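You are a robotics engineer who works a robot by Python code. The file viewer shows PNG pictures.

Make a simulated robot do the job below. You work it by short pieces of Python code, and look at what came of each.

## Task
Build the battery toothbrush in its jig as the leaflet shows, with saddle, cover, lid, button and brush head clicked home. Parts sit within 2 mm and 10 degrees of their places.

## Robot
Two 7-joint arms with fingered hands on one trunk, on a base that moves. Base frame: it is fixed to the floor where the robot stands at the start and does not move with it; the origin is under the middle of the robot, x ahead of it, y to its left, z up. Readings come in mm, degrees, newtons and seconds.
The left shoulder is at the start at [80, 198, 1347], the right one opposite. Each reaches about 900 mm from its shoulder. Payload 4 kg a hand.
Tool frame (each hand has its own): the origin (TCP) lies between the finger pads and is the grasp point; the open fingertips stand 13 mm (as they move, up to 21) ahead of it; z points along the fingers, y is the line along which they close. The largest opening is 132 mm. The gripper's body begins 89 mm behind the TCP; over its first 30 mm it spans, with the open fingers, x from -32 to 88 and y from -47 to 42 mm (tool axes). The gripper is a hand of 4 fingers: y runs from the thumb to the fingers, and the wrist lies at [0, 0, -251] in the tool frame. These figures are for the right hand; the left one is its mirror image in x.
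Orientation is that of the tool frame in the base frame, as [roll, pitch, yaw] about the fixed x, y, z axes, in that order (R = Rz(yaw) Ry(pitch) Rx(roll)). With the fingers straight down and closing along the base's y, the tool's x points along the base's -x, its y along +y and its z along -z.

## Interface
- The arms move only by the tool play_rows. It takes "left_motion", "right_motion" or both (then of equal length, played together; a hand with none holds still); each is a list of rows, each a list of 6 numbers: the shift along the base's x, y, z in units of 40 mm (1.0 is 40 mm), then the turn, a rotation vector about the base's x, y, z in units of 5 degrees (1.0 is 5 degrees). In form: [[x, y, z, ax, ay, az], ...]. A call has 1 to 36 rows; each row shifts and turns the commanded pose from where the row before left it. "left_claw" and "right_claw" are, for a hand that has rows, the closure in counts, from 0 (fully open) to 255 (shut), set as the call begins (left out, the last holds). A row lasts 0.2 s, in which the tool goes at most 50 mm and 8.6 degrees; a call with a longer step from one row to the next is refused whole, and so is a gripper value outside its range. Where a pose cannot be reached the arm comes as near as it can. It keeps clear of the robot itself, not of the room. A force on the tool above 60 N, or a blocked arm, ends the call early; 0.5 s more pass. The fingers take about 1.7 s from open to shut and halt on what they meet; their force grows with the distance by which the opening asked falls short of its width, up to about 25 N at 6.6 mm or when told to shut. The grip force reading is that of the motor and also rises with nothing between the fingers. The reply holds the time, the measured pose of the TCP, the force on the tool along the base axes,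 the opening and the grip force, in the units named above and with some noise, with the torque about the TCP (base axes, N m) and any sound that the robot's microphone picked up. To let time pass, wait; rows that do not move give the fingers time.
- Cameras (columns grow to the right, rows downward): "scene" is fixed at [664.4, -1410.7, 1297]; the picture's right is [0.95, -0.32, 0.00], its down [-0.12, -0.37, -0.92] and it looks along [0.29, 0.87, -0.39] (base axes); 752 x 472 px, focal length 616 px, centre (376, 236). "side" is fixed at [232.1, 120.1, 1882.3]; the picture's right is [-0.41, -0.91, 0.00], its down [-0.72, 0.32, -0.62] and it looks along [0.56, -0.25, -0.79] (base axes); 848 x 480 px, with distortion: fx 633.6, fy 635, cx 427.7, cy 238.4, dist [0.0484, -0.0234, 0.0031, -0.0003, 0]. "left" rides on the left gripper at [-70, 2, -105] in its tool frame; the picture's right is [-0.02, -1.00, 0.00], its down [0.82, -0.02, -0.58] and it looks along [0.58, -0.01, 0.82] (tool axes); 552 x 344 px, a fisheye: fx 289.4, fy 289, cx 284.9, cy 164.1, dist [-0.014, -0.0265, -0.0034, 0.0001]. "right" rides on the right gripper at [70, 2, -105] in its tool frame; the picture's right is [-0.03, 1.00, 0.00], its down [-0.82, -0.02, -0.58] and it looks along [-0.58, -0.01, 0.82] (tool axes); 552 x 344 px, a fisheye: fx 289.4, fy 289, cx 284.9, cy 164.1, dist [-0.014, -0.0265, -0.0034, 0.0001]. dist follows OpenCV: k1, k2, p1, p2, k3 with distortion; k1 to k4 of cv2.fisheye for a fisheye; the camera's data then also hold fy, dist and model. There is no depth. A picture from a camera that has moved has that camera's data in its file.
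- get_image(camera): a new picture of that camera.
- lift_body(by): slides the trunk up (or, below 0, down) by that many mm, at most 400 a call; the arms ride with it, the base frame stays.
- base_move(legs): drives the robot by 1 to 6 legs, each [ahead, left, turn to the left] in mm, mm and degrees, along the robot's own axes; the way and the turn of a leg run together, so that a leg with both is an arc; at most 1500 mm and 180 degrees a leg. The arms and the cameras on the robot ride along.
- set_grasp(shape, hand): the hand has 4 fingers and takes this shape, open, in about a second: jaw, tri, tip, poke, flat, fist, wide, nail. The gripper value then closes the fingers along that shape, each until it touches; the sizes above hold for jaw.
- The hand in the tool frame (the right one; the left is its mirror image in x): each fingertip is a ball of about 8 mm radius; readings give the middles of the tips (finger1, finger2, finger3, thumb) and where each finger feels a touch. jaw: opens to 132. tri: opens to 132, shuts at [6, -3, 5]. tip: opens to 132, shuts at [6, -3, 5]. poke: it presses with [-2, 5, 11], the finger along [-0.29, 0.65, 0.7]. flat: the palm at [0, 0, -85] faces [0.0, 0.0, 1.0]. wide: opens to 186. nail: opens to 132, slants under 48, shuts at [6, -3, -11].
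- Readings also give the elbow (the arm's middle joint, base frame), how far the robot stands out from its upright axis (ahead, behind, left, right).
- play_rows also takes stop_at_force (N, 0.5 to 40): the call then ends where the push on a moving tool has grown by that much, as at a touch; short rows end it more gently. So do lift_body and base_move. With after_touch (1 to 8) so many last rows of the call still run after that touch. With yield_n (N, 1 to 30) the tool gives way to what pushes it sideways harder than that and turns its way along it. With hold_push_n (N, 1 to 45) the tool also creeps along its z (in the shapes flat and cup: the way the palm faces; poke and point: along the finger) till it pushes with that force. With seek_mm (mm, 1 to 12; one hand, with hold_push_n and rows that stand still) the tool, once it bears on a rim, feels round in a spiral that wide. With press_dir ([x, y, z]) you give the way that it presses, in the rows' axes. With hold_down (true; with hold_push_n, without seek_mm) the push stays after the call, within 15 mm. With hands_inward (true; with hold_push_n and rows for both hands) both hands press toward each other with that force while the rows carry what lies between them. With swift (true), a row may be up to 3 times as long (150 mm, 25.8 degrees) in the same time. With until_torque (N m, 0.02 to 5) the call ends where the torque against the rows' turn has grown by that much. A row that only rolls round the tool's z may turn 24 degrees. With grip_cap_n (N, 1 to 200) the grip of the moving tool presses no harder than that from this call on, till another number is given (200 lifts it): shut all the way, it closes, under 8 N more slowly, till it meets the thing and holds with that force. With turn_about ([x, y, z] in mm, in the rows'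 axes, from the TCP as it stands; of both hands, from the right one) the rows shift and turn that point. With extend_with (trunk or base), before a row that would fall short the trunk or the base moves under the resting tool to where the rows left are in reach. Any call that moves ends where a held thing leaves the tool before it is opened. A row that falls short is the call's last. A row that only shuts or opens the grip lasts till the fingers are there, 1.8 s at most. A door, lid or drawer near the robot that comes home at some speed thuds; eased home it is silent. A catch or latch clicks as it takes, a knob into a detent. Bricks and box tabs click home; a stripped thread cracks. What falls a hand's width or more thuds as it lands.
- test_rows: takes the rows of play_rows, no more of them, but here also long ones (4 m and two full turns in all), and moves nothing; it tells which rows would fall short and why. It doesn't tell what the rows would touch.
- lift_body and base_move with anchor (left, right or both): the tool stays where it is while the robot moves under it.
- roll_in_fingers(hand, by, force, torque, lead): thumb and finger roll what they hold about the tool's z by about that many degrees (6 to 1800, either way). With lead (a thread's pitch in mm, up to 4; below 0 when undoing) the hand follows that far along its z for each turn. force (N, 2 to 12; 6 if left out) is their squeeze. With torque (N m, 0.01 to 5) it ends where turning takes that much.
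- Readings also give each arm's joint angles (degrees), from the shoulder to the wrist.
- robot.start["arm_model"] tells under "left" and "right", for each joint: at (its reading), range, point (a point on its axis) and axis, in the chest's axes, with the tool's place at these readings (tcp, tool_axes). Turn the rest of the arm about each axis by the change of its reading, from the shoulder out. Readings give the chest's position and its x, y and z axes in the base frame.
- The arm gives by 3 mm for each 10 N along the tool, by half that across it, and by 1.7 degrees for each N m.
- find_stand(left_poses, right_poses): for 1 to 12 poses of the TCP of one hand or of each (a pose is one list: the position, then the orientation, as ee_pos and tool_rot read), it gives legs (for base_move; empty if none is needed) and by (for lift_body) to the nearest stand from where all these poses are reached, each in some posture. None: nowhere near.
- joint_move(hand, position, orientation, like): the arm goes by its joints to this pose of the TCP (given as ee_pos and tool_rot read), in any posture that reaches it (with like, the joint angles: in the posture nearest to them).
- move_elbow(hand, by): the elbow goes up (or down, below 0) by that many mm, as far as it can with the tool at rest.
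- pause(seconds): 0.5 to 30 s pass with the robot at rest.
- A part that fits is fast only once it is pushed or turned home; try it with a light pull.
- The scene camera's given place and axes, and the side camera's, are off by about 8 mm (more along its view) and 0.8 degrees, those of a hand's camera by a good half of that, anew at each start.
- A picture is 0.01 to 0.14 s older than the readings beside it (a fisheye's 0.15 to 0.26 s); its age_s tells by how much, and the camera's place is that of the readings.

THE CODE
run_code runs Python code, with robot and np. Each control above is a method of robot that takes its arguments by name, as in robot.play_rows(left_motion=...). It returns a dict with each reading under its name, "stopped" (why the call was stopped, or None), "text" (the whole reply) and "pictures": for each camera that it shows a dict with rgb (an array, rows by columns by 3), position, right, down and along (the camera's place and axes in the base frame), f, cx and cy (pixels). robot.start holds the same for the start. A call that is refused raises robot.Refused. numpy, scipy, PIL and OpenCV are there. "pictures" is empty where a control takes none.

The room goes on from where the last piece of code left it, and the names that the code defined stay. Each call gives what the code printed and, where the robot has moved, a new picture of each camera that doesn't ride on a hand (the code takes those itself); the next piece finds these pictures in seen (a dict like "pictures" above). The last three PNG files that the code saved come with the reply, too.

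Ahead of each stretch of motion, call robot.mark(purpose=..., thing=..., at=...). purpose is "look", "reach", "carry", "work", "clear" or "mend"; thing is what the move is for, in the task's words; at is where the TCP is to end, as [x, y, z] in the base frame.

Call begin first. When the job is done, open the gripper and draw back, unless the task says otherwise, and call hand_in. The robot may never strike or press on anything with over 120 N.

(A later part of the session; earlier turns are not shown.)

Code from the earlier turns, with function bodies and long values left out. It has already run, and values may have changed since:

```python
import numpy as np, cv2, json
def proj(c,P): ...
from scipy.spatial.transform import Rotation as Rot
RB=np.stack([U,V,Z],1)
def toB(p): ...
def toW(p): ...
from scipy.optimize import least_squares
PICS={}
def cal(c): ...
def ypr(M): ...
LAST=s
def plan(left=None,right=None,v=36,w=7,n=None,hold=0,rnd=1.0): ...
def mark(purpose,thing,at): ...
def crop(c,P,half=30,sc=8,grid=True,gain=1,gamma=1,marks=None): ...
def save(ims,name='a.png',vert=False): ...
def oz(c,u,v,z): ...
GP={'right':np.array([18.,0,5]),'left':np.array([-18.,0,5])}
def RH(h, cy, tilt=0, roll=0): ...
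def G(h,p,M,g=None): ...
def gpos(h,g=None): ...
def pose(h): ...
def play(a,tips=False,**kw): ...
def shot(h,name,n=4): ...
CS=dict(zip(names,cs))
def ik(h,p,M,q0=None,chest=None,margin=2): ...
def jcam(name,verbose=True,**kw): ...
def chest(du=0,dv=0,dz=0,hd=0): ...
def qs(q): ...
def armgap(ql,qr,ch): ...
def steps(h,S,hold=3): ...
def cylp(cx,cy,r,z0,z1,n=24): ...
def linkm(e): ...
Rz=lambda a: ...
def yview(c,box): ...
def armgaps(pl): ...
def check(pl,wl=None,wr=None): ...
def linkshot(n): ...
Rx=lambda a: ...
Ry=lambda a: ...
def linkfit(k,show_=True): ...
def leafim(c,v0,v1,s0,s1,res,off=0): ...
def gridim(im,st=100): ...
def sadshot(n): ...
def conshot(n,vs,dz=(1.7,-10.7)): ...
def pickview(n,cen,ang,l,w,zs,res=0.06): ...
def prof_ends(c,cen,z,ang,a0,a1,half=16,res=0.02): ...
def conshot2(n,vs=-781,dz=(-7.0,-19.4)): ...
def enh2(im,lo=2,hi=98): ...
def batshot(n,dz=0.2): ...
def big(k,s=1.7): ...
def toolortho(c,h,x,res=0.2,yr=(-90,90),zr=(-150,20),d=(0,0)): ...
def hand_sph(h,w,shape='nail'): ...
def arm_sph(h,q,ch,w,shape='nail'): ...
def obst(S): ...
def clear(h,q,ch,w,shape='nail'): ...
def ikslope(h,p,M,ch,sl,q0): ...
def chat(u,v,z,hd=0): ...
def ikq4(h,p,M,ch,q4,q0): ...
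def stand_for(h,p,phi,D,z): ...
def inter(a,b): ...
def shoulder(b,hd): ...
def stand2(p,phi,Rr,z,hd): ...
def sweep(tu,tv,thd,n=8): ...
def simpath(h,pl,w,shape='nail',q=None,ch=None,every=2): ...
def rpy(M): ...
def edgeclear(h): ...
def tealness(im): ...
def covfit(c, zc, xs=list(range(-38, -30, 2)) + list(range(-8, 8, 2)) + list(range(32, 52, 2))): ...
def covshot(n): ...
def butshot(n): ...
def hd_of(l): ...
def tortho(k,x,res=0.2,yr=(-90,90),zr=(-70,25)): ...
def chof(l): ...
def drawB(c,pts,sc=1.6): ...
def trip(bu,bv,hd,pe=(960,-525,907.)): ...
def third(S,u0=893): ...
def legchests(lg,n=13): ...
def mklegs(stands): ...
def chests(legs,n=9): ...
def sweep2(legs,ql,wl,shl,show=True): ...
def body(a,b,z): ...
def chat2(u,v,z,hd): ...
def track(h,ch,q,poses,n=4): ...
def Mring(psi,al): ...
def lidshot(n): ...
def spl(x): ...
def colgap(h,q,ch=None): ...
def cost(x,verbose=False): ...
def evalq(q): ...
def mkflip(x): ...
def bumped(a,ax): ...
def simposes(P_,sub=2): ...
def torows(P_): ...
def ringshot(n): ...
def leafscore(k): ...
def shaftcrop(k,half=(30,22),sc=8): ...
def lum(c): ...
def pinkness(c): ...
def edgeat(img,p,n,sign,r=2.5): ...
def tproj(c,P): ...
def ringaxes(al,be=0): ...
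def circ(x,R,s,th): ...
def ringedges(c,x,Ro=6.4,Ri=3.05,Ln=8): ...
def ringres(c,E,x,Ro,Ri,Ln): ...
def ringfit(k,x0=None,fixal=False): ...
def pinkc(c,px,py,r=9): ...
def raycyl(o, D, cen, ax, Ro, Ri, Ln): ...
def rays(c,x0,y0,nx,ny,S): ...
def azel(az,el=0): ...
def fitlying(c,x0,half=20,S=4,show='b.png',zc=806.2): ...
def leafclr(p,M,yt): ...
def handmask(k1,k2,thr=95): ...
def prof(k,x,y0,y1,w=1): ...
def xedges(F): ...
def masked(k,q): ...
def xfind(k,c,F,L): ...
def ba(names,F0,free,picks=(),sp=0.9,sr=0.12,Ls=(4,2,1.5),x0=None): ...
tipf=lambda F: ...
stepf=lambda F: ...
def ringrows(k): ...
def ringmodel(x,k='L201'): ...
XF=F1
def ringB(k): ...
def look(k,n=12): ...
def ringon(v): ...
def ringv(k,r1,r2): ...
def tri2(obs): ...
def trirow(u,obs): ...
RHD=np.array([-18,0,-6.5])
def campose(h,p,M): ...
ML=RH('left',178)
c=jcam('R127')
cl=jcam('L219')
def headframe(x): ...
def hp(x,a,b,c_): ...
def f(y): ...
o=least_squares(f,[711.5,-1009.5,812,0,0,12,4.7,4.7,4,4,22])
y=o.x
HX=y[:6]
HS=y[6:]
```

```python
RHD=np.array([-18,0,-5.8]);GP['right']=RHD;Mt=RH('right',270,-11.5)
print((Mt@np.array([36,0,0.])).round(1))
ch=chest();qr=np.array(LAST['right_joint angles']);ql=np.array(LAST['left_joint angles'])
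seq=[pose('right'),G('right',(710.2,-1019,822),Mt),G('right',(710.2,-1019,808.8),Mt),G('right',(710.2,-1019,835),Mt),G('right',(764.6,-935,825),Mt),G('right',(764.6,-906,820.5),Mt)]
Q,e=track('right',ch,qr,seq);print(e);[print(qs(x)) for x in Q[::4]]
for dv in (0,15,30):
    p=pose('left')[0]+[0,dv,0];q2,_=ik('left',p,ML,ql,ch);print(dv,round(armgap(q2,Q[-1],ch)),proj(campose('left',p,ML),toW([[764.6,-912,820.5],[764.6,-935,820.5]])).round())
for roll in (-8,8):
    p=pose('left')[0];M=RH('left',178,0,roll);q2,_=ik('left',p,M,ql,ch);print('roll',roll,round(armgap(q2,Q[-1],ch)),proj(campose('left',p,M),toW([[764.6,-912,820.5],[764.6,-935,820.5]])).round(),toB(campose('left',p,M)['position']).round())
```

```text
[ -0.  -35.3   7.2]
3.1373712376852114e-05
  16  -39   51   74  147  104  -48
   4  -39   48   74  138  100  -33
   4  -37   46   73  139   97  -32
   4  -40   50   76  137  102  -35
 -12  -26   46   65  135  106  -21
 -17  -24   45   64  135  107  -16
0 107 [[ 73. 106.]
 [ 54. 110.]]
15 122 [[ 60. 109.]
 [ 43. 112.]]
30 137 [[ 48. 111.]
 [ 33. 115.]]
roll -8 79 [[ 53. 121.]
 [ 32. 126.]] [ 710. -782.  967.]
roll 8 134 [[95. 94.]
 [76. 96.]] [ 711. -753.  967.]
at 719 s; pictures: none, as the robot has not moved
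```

```python
offR=(CS['R127']['tool'][0]+CS['R127']['tool'][1]@RHD)-gpos('right');print(offR)
HG=np.array([710.15,-1018.5,808.8])
WR=[G('right',HG+[0,0,13]-offR,Mt)]
WL=[(pose('left')[0]+[0,6,0],RH('left',178,0,8))]
pl=plan(left=WL,right=WR,v=10,w=2.5,hold=3);check(pl,wl=12,wr=20)
mark('reach','brush head',G('right',HG,Mt)[0])
r=play(pl,tips=True)
c=shot('right','R128',12);PICS['R128']['nomask']=True
def headpts(x,S=None):
    w1,h1,w2,h2,L=HS if S is None else S
    return np.array([hp(x,a*w1,0,b*h1) for a in(1,-1) for b in(1,-1)]+[hp(x,a*w2,-L,b*h2) for a in(1,-1) for b in(1,-1)])
c=jcam('R128');print('hand',c['tool'][0]+c['tool'][1]@RHD,ypr(c['tool'][1]))
save([big('R128',2)],'a.png');save([crop(c,np.array([710,-1025,810.]),(36,40),10,gamma=1,marks=[(headpts(HX),(255,0,0))])],'b.png')
```

```text
[-0.58  1.62 -0.01]
10 rows; every row is in reach
 hands 157 arms (262, ' -25  -17   45   65   42 -109  -32', '   5  -39   48   74  138  100  -34')
  left tray 42.8 leaf 149
  right tray 84.0 leaf 178
t 721.7 stopped None ['stops so far: 1']
  left G [ 803.13 -763.12  871.44] ypr [-2.1 -0.2 -8. ] inn [0.0, -0.2, 0.1] F [ 0.   0.1 -0.2] T [ 0.   -0.03  0.  ] w 12.3 g 0.2 q [ -25  -18   46   66   42 -109  -32] touch None
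   tips [[-18.1, 14.2, -11.2], [17.5, 14.1, -10.1], [17.5, -13.9, -10.7], [-17.7, -14.5, -10.4]]
  right G [  710.6  -1020.07   821.62] ypr [-89.9   0.1 -11.4] inn [-0.3, 0.2, -0.6] F [ 0.1 -0.1 -0.1] T [0.04 0.02 0.  ] w 16.6 g 0.0 q [  5 -39  49  75 138 100 -34] touch None
   tips [[17.8, 16.2, -10.1], [-18.1, 18.4, -10.2], [-17.8, -17.8, -11.3], [17.5, -16.5, -10.4]]
R128 n 0 rms None dp [0. 0. 0.] dr [0. 0. 0.]
hand [  710.6  -1020.07   821.62] [-89.95   0.06 -11.39]
crop origin 245 142 scale 10
at 722 s; pictures: scene, side, a.png, b.png
```

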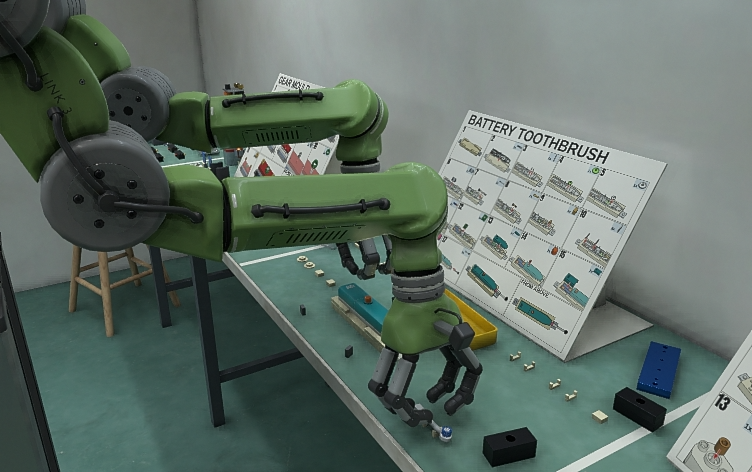

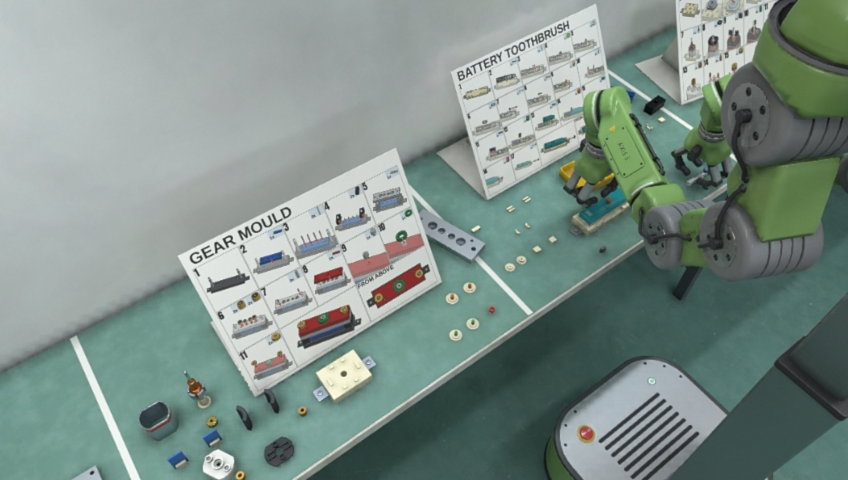

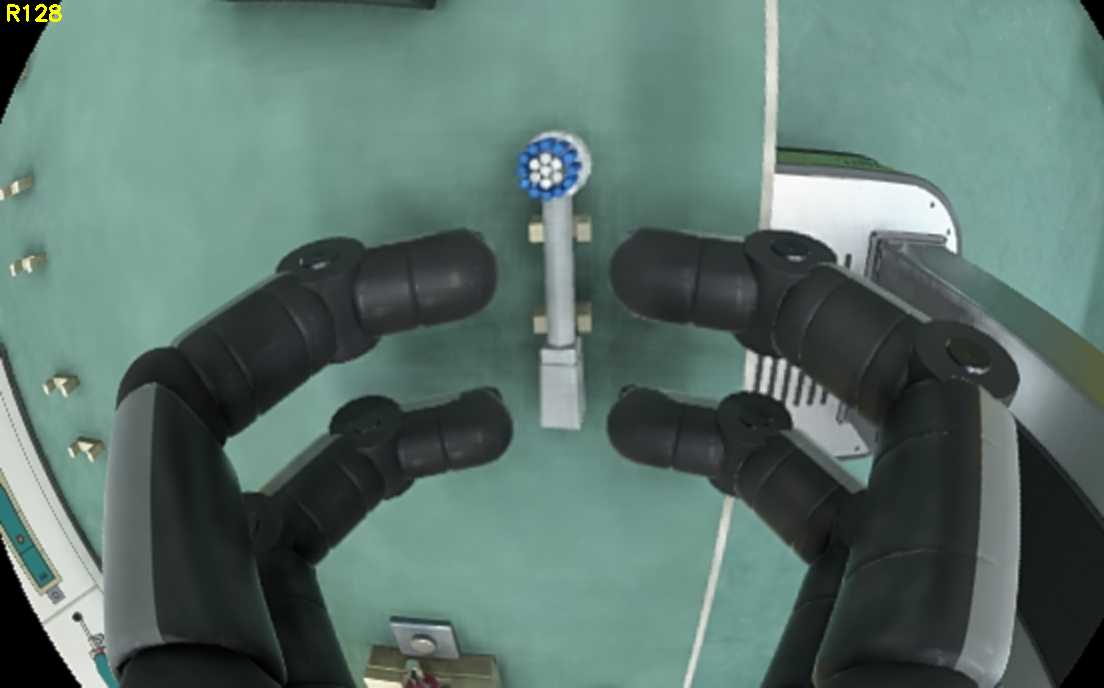

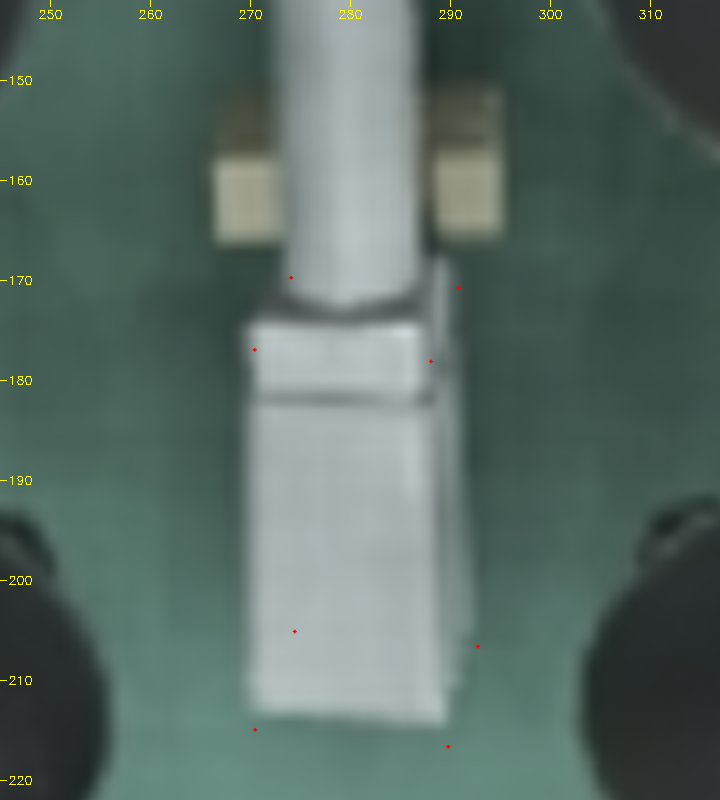

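```python
r=play(steps('right',[[-.3,0,-4],[-.2,0,-4],[0,0,-3],[0,0,-1.8]],hold=3),tips=True)
c=shot('right','R129',12)
def shiftcam(c,d):
    c=dict(c);c['position']=c['position']+RB@np.array(d,float);c['tool']=(c['tool'][0]+d,c['tool'][1]);return c
c=shiftcam(c,[-.3,1.5,0]);print('hand',c['tool'][0]+c['tool'][1]@RHD,ypr(c['tool'][1]))
save([big('R129',2)],'a.png');save([crop(c,np.array([710,-1022,810.]),(36,40),10,gamma=1,marks=[(headpts(HX),(255,0,0))])],'b.png')
```

```text
t 723.2 stopped None ['stops so far: 1']
  right G [  710.29 -1020.23   809.28] ypr [-89.9   0.1 -11.3] inn [0.7, -0.6, 1.6] F [0.  0.1 0.1] T [ 0.03  0.   -0.02] w 16.6 g 0.1 q [  5 -38  47  73 139  97 -33] touch None
   tips [[17.8, 16.2, -10.1], [-18.1, 18.4, -10.2], [-17.8, -17.8, -11.3], [17.5, -16.5, -10.4]]
hand [  709.99 -1018.73   809.28] [-89.94   0.1  -11.33]
crop origin 243 159 scale 10
at 723 s; pictures: scene, side, a.png, b.png
```

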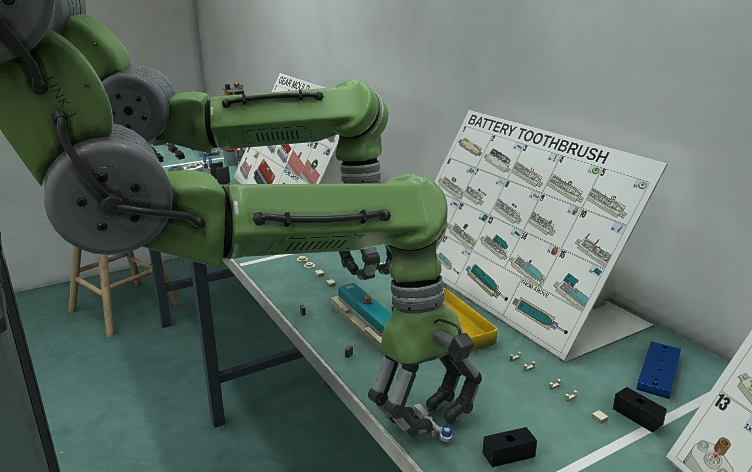

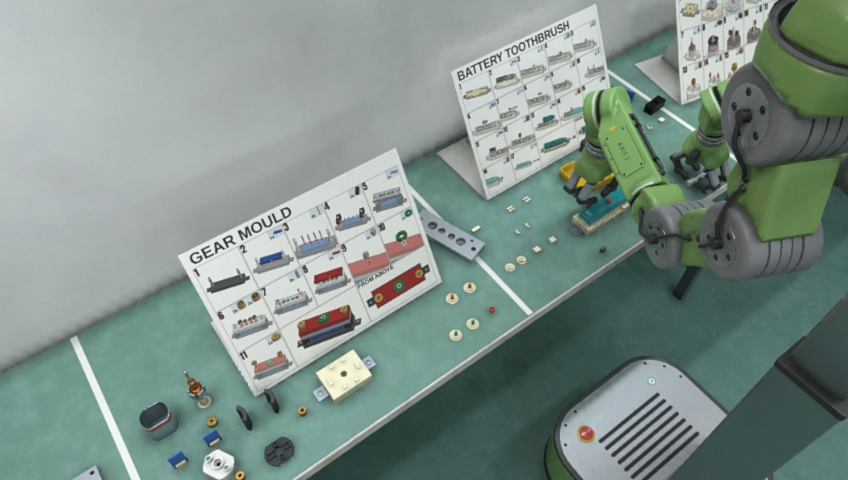

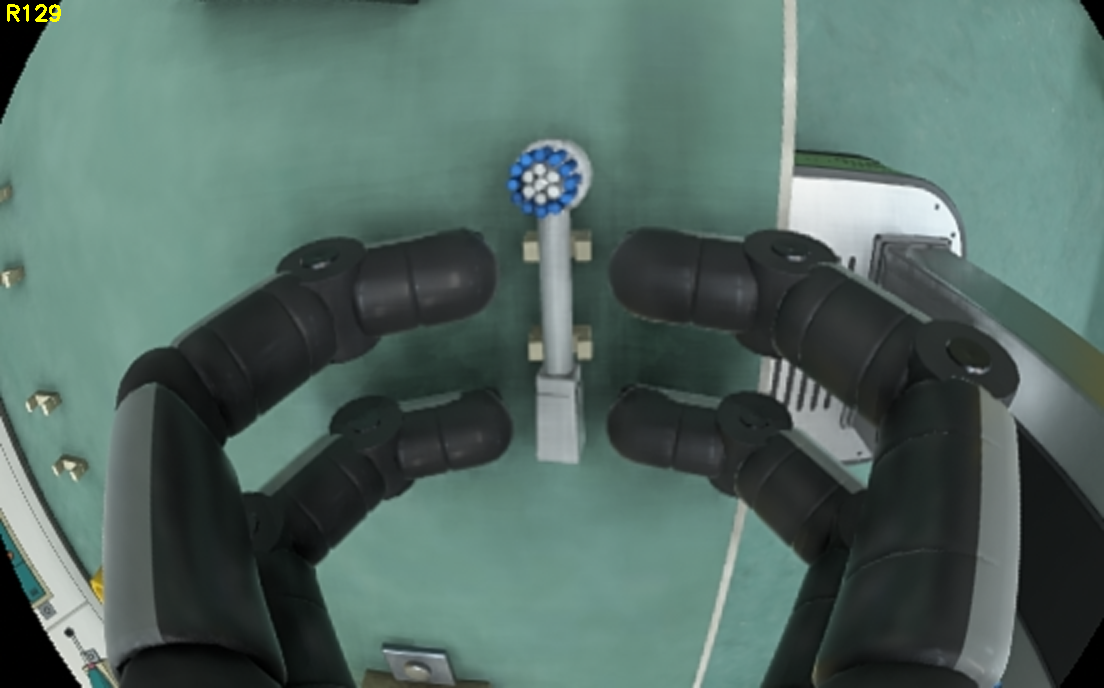

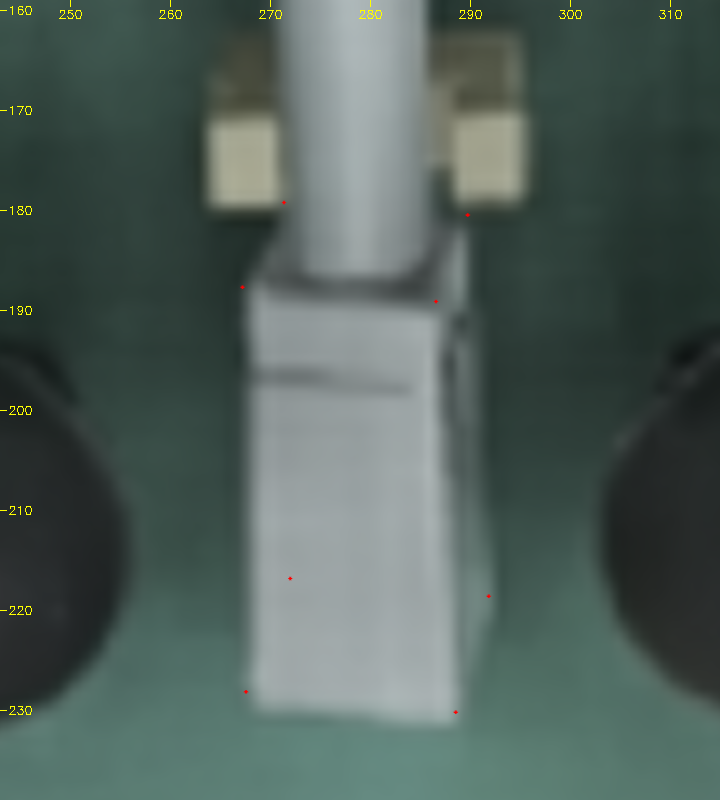

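```python
r=play({'right_motion':[[0.]*6]*5},right_claw=255,grip_cap_n=10,tips=True)
c=shot('right','R130',12);c=shiftcam(c,[-.3,1.1,0])
save([big('R130',2)],'a.png');save([crop(c,(279,160),(40,90),6,gamma=0.9)],'b.png')
```

```text
t 725.0 stopped None ['stops so far: 1']
  right G [  710.29 -1020.23   809.28] ypr [-89.9   0.1 -11.3] inn [0.4, -0.4, 1.0] F [-0.   0.4 -0. ] T [ 0.02  0.03 -0.03] w 1.1 g 10.1 q [  5 -38  47  73 139  97 -33] touch [None, [-20.1, 4.8, -7.4], [-19.3, -3.7, -8.6], None]
   tips [[18.6, 4.8, -13.1], [-18.2, 9.6, -9.5], [-17.6, -9.0, -11.0], [18.1, -5.9, -12.0]]
crop origin 239 70 scale 6
at 725 s; pictures: scene, side, a.png, b.png
```

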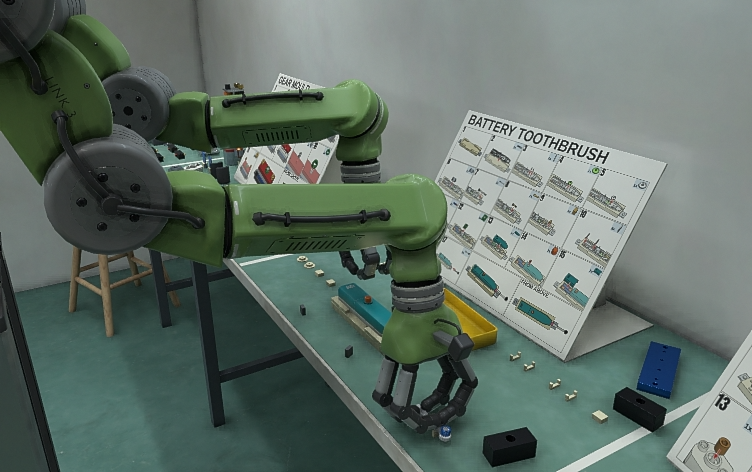

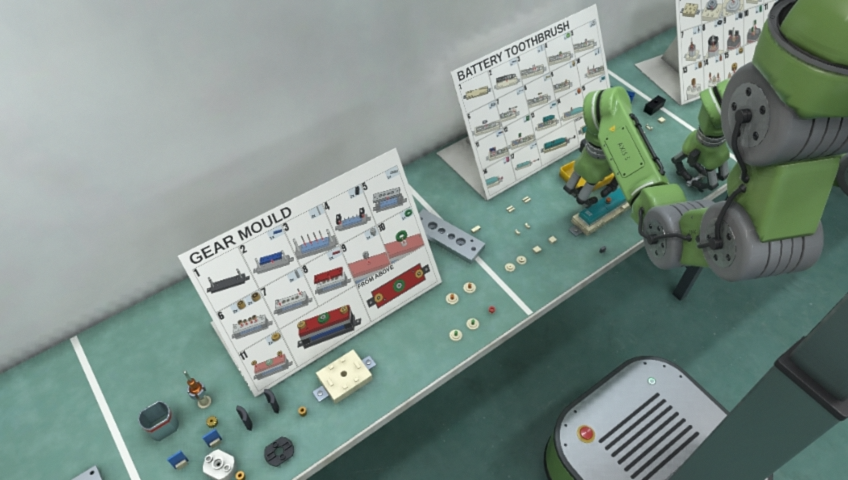

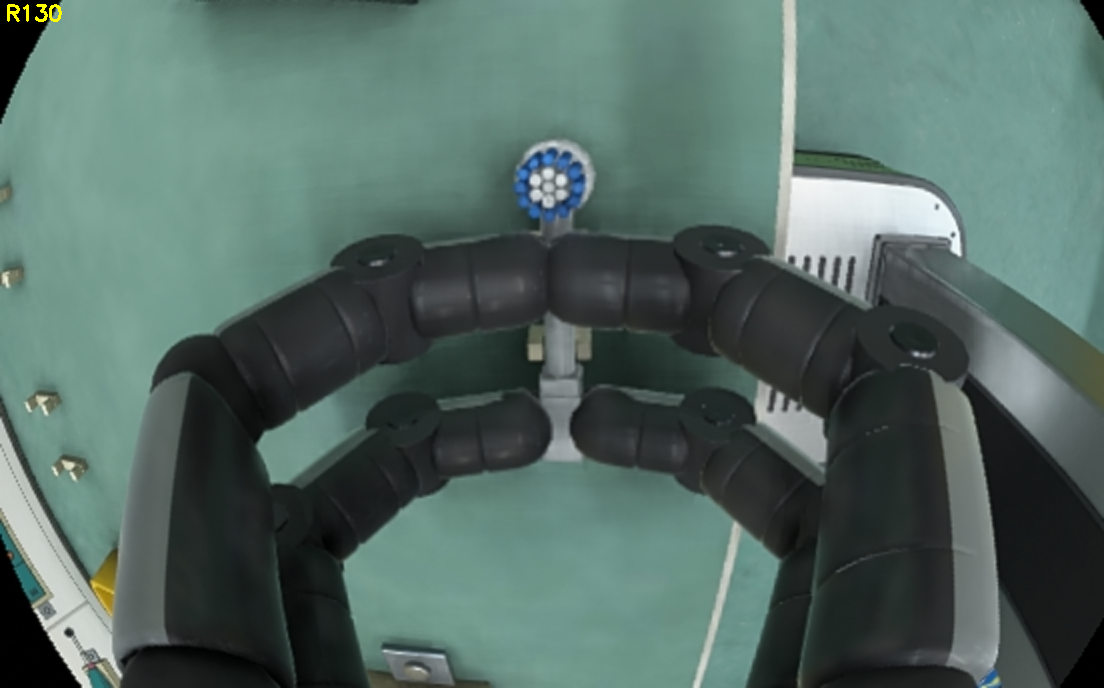

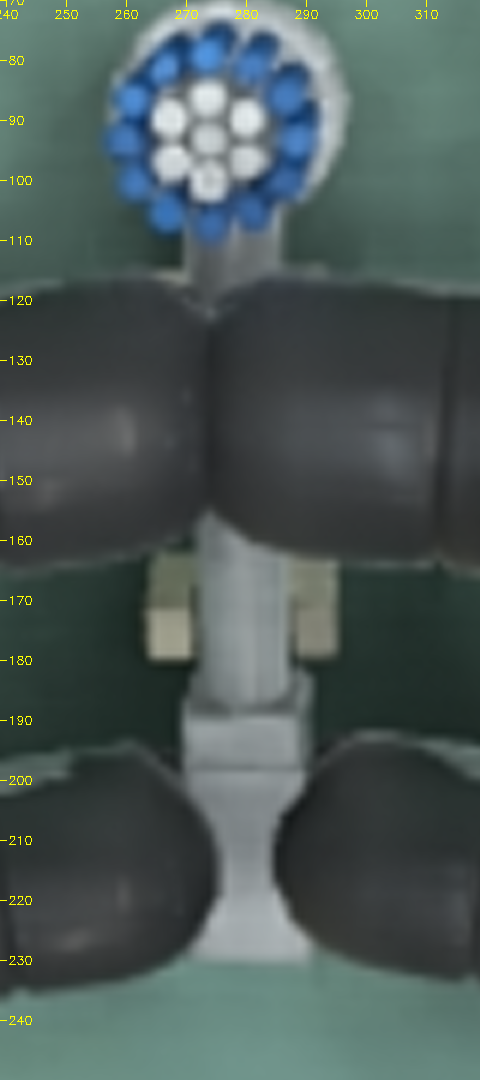

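```python
offR=np.array([-.3,1.1,0]);g0=gpos('right')
Mt2=RH('right',270,-11.5,0)
WR=[G('right',g0+[0,0,9],Mt),G('right',g0+[4,8,19],Mt),G('right',np.array([760,-955,828])-offR,Mt2),G('right',np.array([764.6,-934,823])-offR,Mt2)]
pl=plan(right=WR,v=11,w=2.5,hold=3);check(pl,wr=10)
mark('carry','brush head',WR[-1][0])
r=play(pl,grip_cap_n=16,tips=True)
c=shot('right','R131',14);cl=shot('left','L220',14);PICS['L220']['nomask']=True
save([big('R131',2)],'a.png');save([big('L220',2)],'b.png')
```

```text
16 rows; every row is in reach
 hands 70 arms (168, ' -25  -17   45   65   43 -109  -32', ' -12  -26   46   65  135  106  -21')
  right tray 2.6 leaf 128
t 728.3 stopped None ['stops so far: 1']
  right G [ 764.83 -935.06  823.2 ] ypr [-89.9  -0.1 -11.6] inn [-0.1, 0.1, 0.6] F [ 0.3  0.1 -0. ] T [-0.01  0.03 -0.03] w 0.7 g 16.2 q [-12 -26  46  66 135 107 -21] touch [None, [-20.1, 5.7, -6.6], [-20.7, -4.4, -7.9], None]
   tips [[18.6, 4.8, -13.1], [-18.2, 9.6, -9.5], [-17.6, -9.0, -11.0], [17.4, -5.6, -13.1]]
at 728 s; pictures: scene, side, a.png, b.png
```

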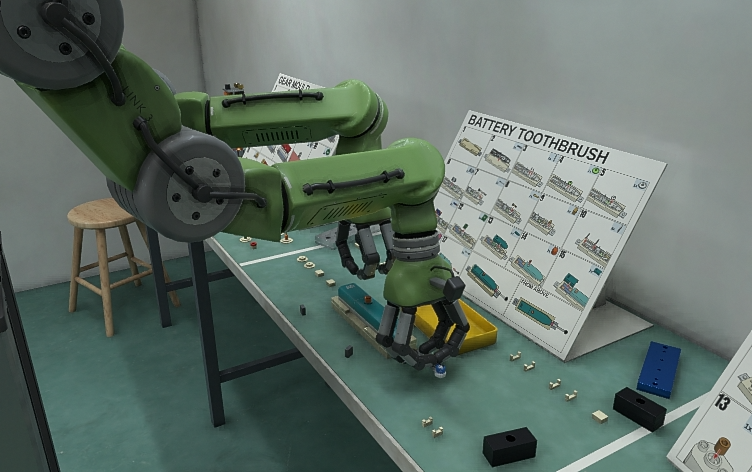

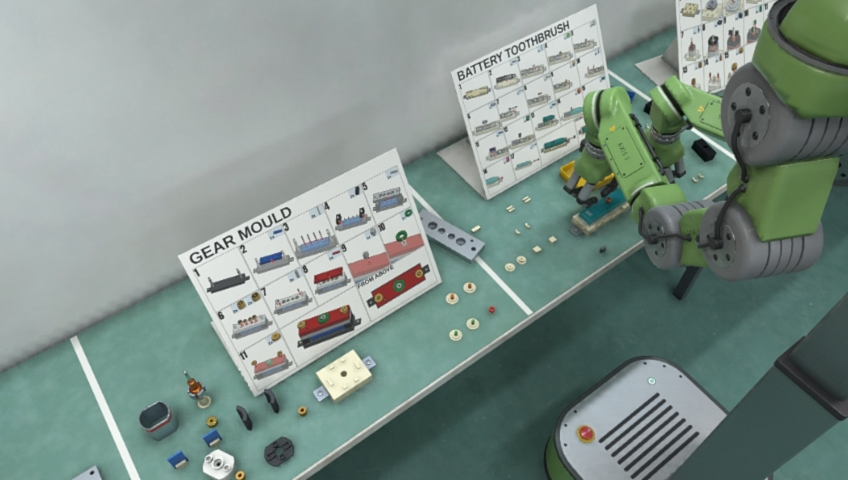

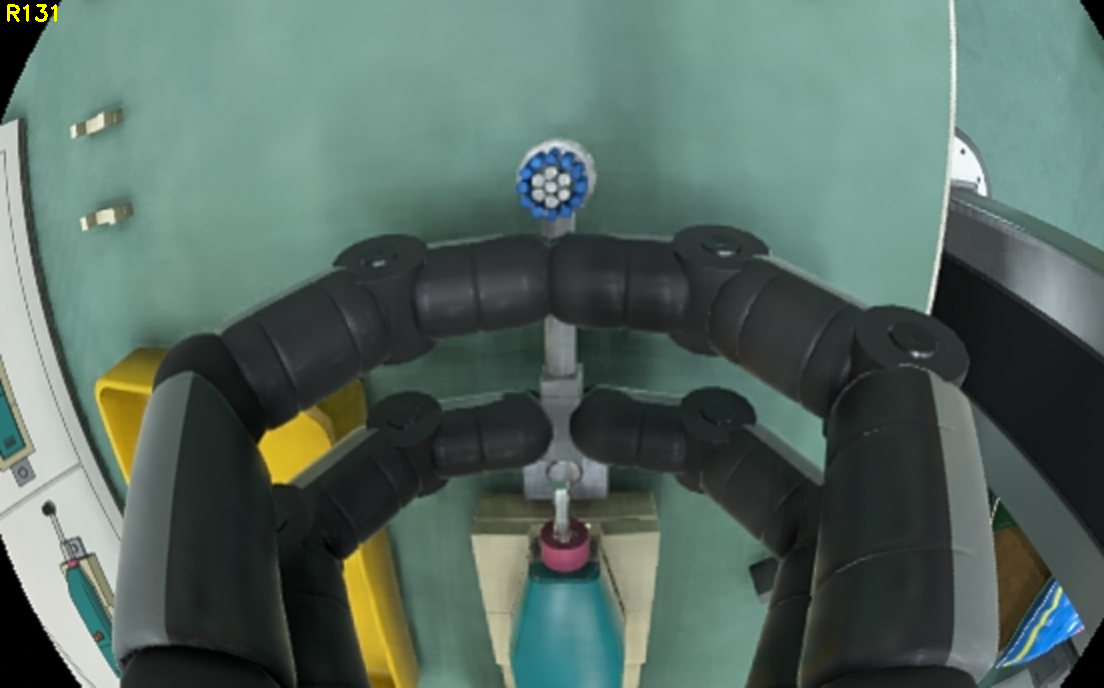

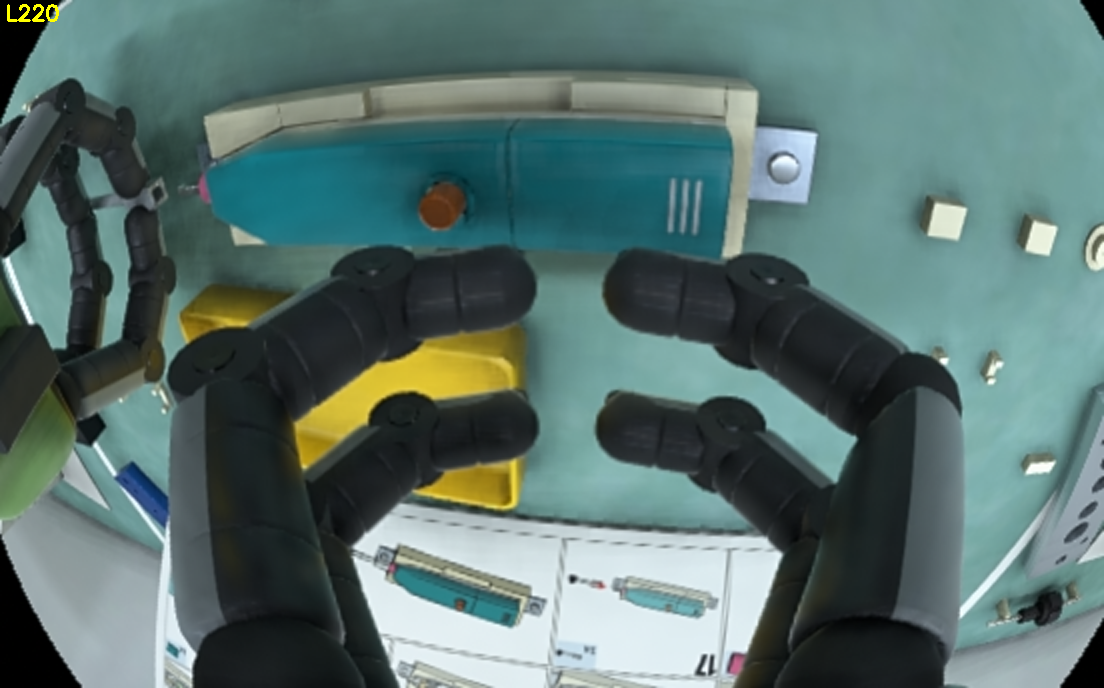

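```python
PICS['R131']['nomask']=False
XF2=dict(XF)
ba(['R131'],XF,['vn'],x0=np.r_[RB@offR,0,0,0]);c=CS['R131'];cl=jcam('L220')
print('hand',c['tool'][0]+c['tool'][1]@RHD,ypr(c['tool'][1]))
p0,M0=shiftcam(cal(PICS['R130']),[-.3,1.1,0])['tool'];HT=M0.T@(HX[:3]-p0);print('mouth in tool',HT)
p,M=c['tool'];x=np.r_[p+M@HT,0,0,4];print(x)
sh=np.array([[XF['us']+s*1.95,XF['vtip'],XF['zf']-t*3.9] for s in(-1,1) for t in(0,1)])
save([crop(c,(281,232),(22,50),9,gamma=0.9),crop(c,(281,232),(22,50),9,gamma=0.9,marks=[(headpts(x),(255,0,0)),(sh,(0,255,0))]),crop(c,(277,90),(25,25),12)],'a.png')
save([crop(cl,(86,96),(20,12),24,gamma=0.9),crop(cl,(86,96),(20,12),24,gamma=0.9,marks=[(headpts(x)[:4],(255,0,0)),(sh,(0,255,0))])],'b.png',vert=True)
```

```text
R131 44 6 rms 0.21 dp [-0.35  0.38 -0.54] dr [-0.03  0.   -0.01] sd [0.3  0.22 0.3 ]
{'vn': (-887.16, 0.12)}
L220 n 49 rms 0.27 dp [-0.16 -0.84  1.08] dr [ 0.42 -0.11 -0.1 ]
L220 n 48 rms 0.37 dp [0.09 0.35 0.33] dr [ 0.  0. -0.]
hand [ 764.49 -934.73  822.63] [-89.96  -0.07 -11.6 ]
mouth in tool [-28.27  -0.16  -7.34]
[ 764.65 -924.36  822.07    0.      0.      4.  ]
crop origin 259 182 scale 9
crop origin 259 182 scale 9
crop origin 252 65 scale 12
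crop origin 66 84 scale 24
crop origin 66 84 scale 24
at 728 s; pictures: a.png, b.png
```

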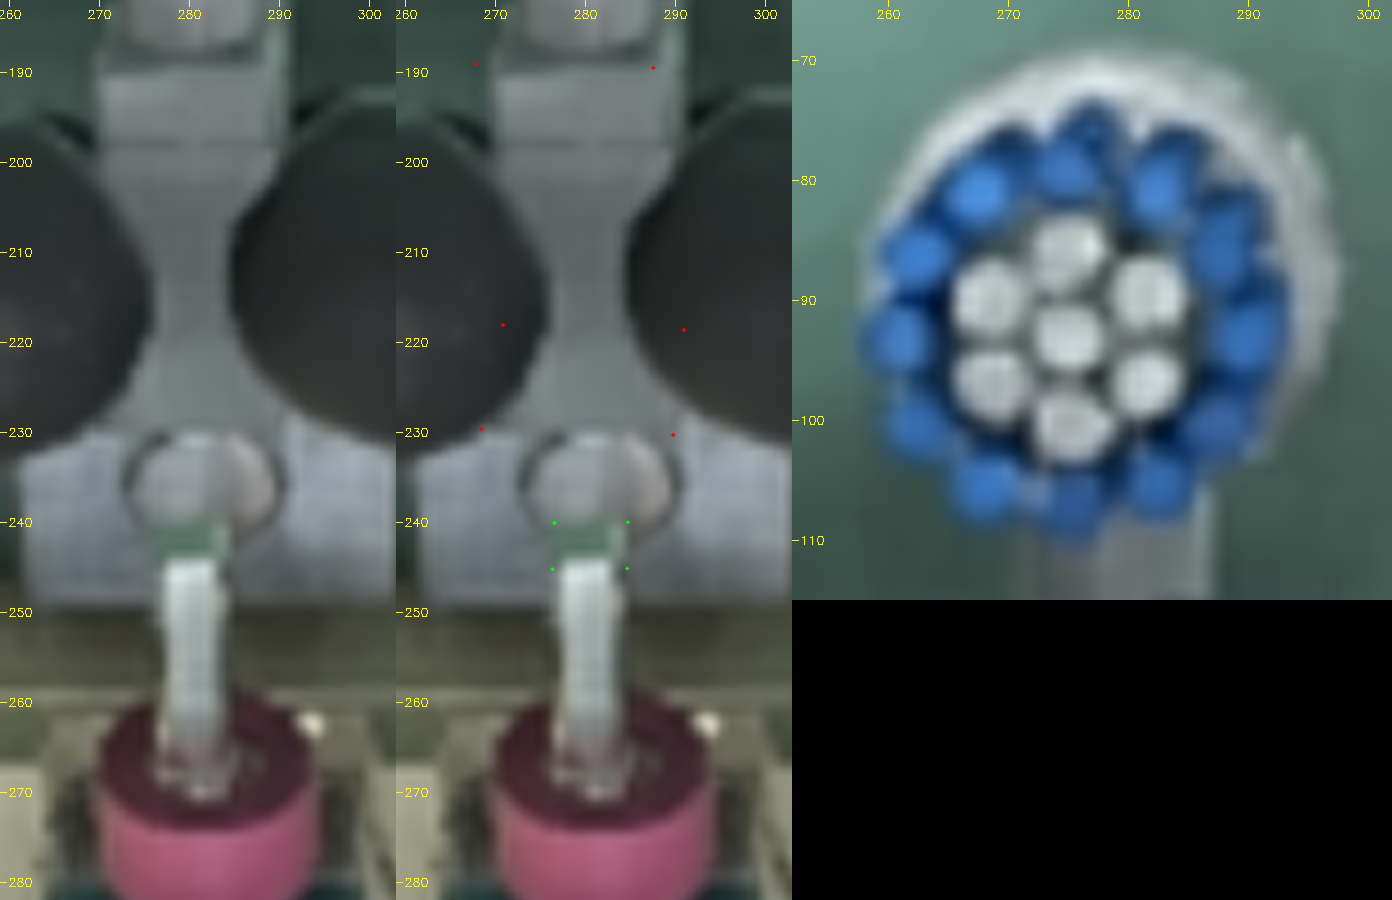

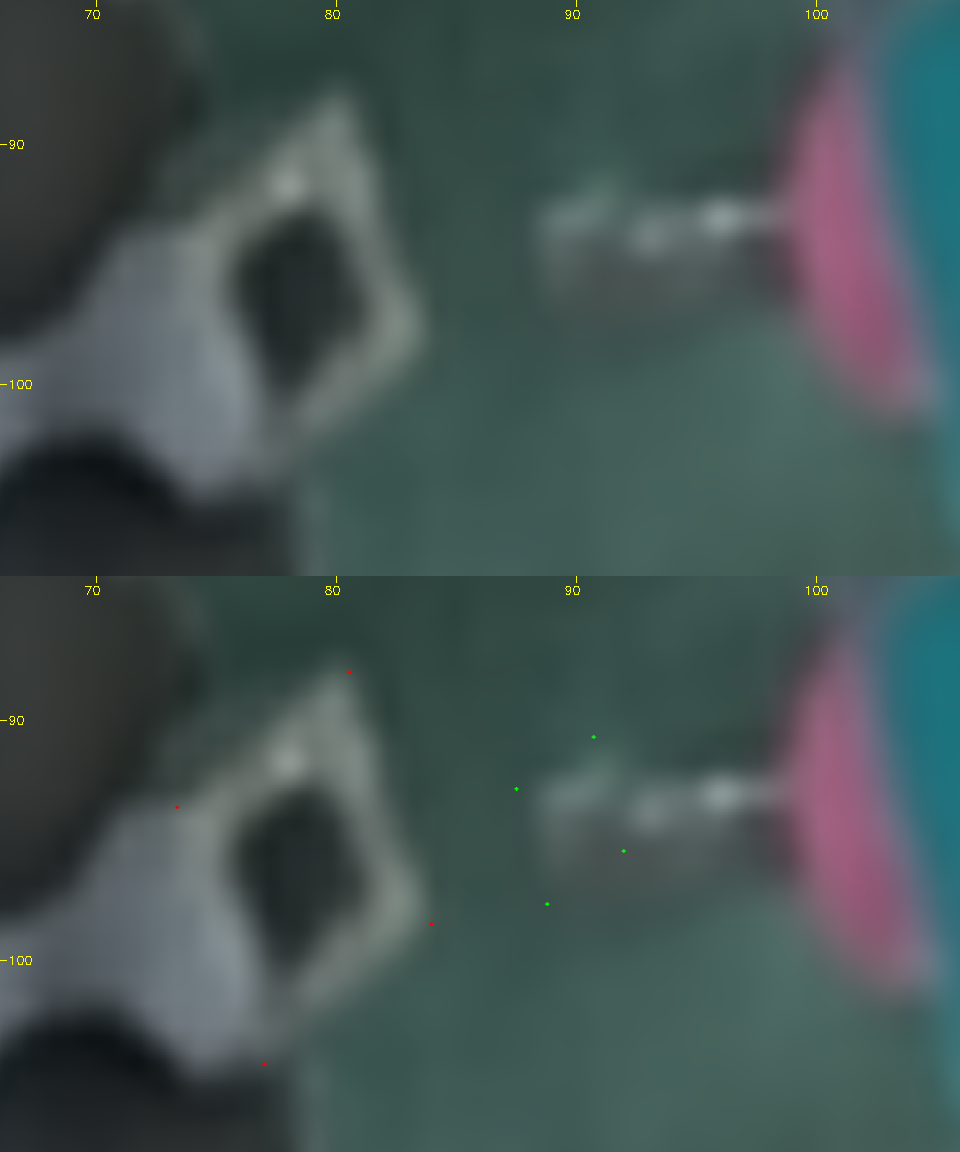

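```python
def f(x):
    w1,h1,w2,h2,L=HS;o=[]
    for P,q,sd in (((w2,-L,h2),(270.1,189.3),.4),((-w2,-L,h2),(288.4,189.6),.4),((0,0,h1),(280.4,230.0),.3)): o+=list((proj(c,toW(hp(x,*P)))[0]-q)/sd)
    for P,q in (((-w1,0,-h1),(80.2,87.3)),((w1,0,-h1),(83.8,98.2)),((w1,0,h1),(77,104)),((-w1,0,h1),(73.3,93.7))): o+=list((proj(cl,toW(hp(x,*P)))[0]-q)/1.)
    for row,col in ((110,279.0),(175,280.2)):
        q=proj(c,toW(np.array([hp(x,0,-s,0) for s in np.linspace(20,60,41)])));o.append((np.interp(row,q[::-1,1],q[::-1,0])-col)/.3)
    return np.r_[o,(x[5]-5)/1,(x[4]+.1)/.8,(x[2]-822.07)/.4]
o=least_squares(f,x);xh=o.x;print(xh.round(2),o.fun.round(1))
p,M=c['tool'];HT=M.T@(xh[:3]-p);HR=M.T@headframe(xh)[1];print(HT)
Mi=HR.T;print('turn needed',np.degrees(Rot.from_matrix(Mi@M.T).as_rotvec()).round(2))
GP['right']=HT;offR=xh[:3]-gpos('right');print(offR)
Mcmd=Mi@M.T@pose('right')[1]
pl=plan(right=[G('right',np.array([764.8,-919.5,820.4])-offR,Mcmd),G('right',np.array([764.8,-915.2,820.2])-offR,Mcmd)],v=3,w=2,hold=3);check(pl,wr=8)
mark('work','brush head',G('right',(764.8,-896,820.3),Mcmd)[0])
r=play(pl,tips=True)
def look2(n):
    global c,cl
    kr,kl='R%d'%n,'L%d'%(n+89);shot('right',kr,14);shot('left',kl,14);PICS[kl]['nomask']=True
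    ba([kr],XF,['vn'],x0=np.r_[RB@offR,0,0,0]);c=CS[kr]
    cl=dict(CS['L220']);cl['rgbf']=PICS[kl]['rgbf'];cl['rgb']=PICS[kl]['rgb'];CS[kl]=cl
    p,M=c['tool'];m=p+M@HT;R=M@HR;x=np.r_[m,Rot.from_matrix(R).as_euler('ZXY',degrees=True)];print('mouth',x.round(2))
    save([crop(c,(281,232),(22,44),10,gamma=0.9),crop(c,(281,232),(22,44),10,gamma=0.9,marks=[(headpts(x),(255,0,0)),(sh,(0,255,0))]),np.vstack([crop(cl,(91,96),(14,11),20,gamma=0.8),crop(cl,(91,96),(14,11),20,gamma=0.8,marks=[(headpts(x)[:4],(255,0,0)),(sh,(0,255,0))])])],'a.png');return x
x=look2(132)
```

```text
[ 764.07 -924.29  822.06   -0.54   -0.06    5.  ] [-1.2 -0.6  2.1  0.4 -0.6  0.2  0.2 -0.1  0.  -0.5 -0.1 -0.3 -0.1 -0.7 -0.3 -0.  -0.   0.  -0. ]
[-28.34   0.41  -7.34]
turn needed [ 0.04 -5.    0.54]
[-0.34  0.33 -0.57]
9 rows; every row is in reach
 hands 61 arms (163, ' -25  -17   45   65   43 -109  -32', ' -14  -29   44   70  137  100  -15')
  right tray 3.4 leaf 128
t 730.2 stopped None ['stops so far: 1']
  right G [ 764.84 -915.21  820.64] ypr [-90.5   5.  -11.6] inn [-1.2, 1.1, -0.4] F [ 0.2  0.5 -0.2] T [ 0.    0.   -0.02] w 0.7 g 16.3 q [-14 -29  44  70 136 100 -15] touch [None, [-19.5, 4.5, -7.1], [-19.9, -3.6, -7.2], None]
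   tips [[18.6, 4.8, -13.1], [-18.2, 9.6, -9.5], [-17.6, -9.0, -11.0], [17.4, -5.6, -13.1]]
R132 43 6 rms 0.21 dp [-0.6   0.22 -1.17] dr [-0.02 -0.04 -0.18] sd [0.34 0.21 0.3 ]
{'vn': (-887.29, 0.12)}
mouth [ 764.54 -915.07  819.45   -0.24   -0.04   -0.1 ]
crop origin 259 188 scale 10
crop origin 259 188 scale 10
crop origin 77 85 scale 20
crop origin 77 85 scale 20
at 730 s; pictures: scene, side, a.png
```

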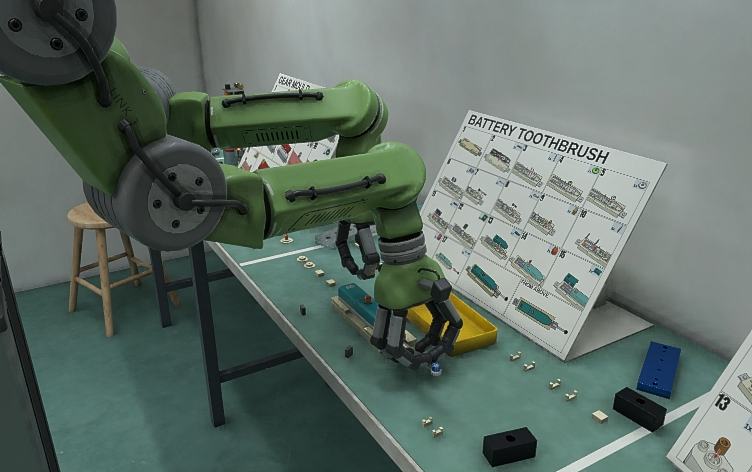

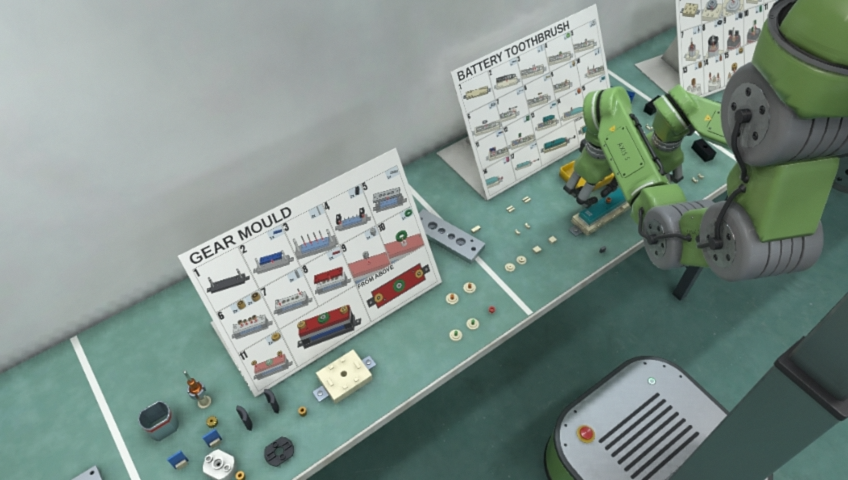

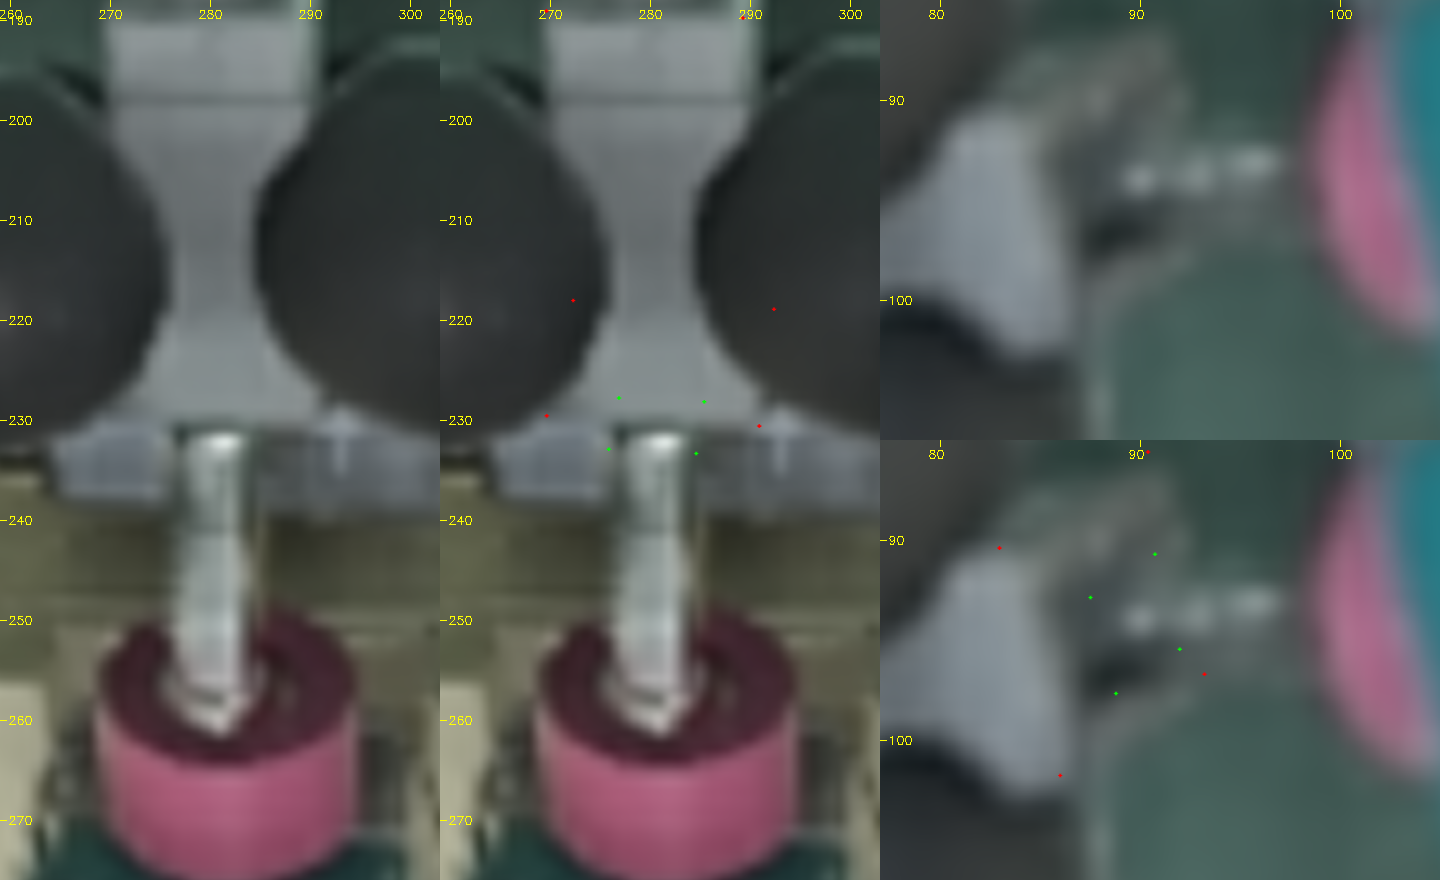

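```python
def look2(n):
    global c,cl
    kr,kl='R%d'%n,'L%d'%(n+89);shot('right',kr,14);shot('left',kl,14);PICS[kl]['nomask']=True
    ba([kr],XF,['vn'],x0=np.r_[RB@offR,0,0,0]);c=CS[kr]
    # register the left picture on L220 by the handle's nose
    a=lum(PICS['L220'])[70:125,100:150].astype(np.float32);b=lum(PICS[kl])[70:125,100:150].astype(np.float32)
    _,W=cv2.findTransformECC(a,b,np.eye(2,3,dtype=np.float32),cv2.MOTION_TRANSLATION,(3,100,1e-6));d=W[:,2];print('left shift',d.round(2))
    cl=dict(CS['L220']);cl['rgbf']=PICS[kl]['rgbf'];cl['rgb']=PICS[kl]['rgb'];cl['cx']+=d[0];cl['cy']+=d[1];CS[kl]=cl
    p,M=c['tool'];m=p+M@HT;R=M@HR;x=np.r_[m,Rot.from_matrix(R).as_euler('ZXY',degrees=True)];print('mouth',x.round(2))
    save([crop(c,(281,232),(22,44),10,gamma=0.9),crop(c,(281,232),(22,44),10,gamma=0.9,marks=[(headpts(x),(255,0,0)),(sh,(0,255,0))]),np.vstack([crop(cl,(93,96),(14,11),20,gamma=0.7),crop(cl,(93,96),(14,11),20,gamma=0.7,marks=[(headpts(x)[:4],(255,0,0)),(sh,(0,255,0))])])],'a.png');return x
r=play(steps('right',[[.3,.5,.5],[0,.5,0],[0,.5,0]],hold=3),stop_at_force=2.5)
x=look2(133)
```

```text
t 731.6 stopped None ['stops so far: 1']
  right G [ 765.22 -913.86  820.77] ypr [-90.5   5.  -11.6] inn [0.3, -0.6, -1.5] F [0.2 0.  0.1] T [-0.02 -0.01  0.02] w 0.7 g 16.3 q [-15 -29  44  70 136 100 -15] touch [None, [-19.6, 4.7, -7.3], [-19.4, -4.5, -7.3], None]
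R133 44 6 rms 0.22 dp [-0.08  0.18 -1.15] dr [-0.03 -0.02 -0.17] sd [0.33 0.21 0.29]
{'vn': (-887.38, 0.12)}
left shift [ 0.18 -0.27]
mouth [ 765.4  -913.77  819.58   -0.25   -0.07   -0.11]
crop origin 259 188 scale 10
crop origin 259 188 scale 10
crop origin 79 85 scale 20
crop origin 79 85 scale 20
at 732 s; pictures: scene, side, a.png
```

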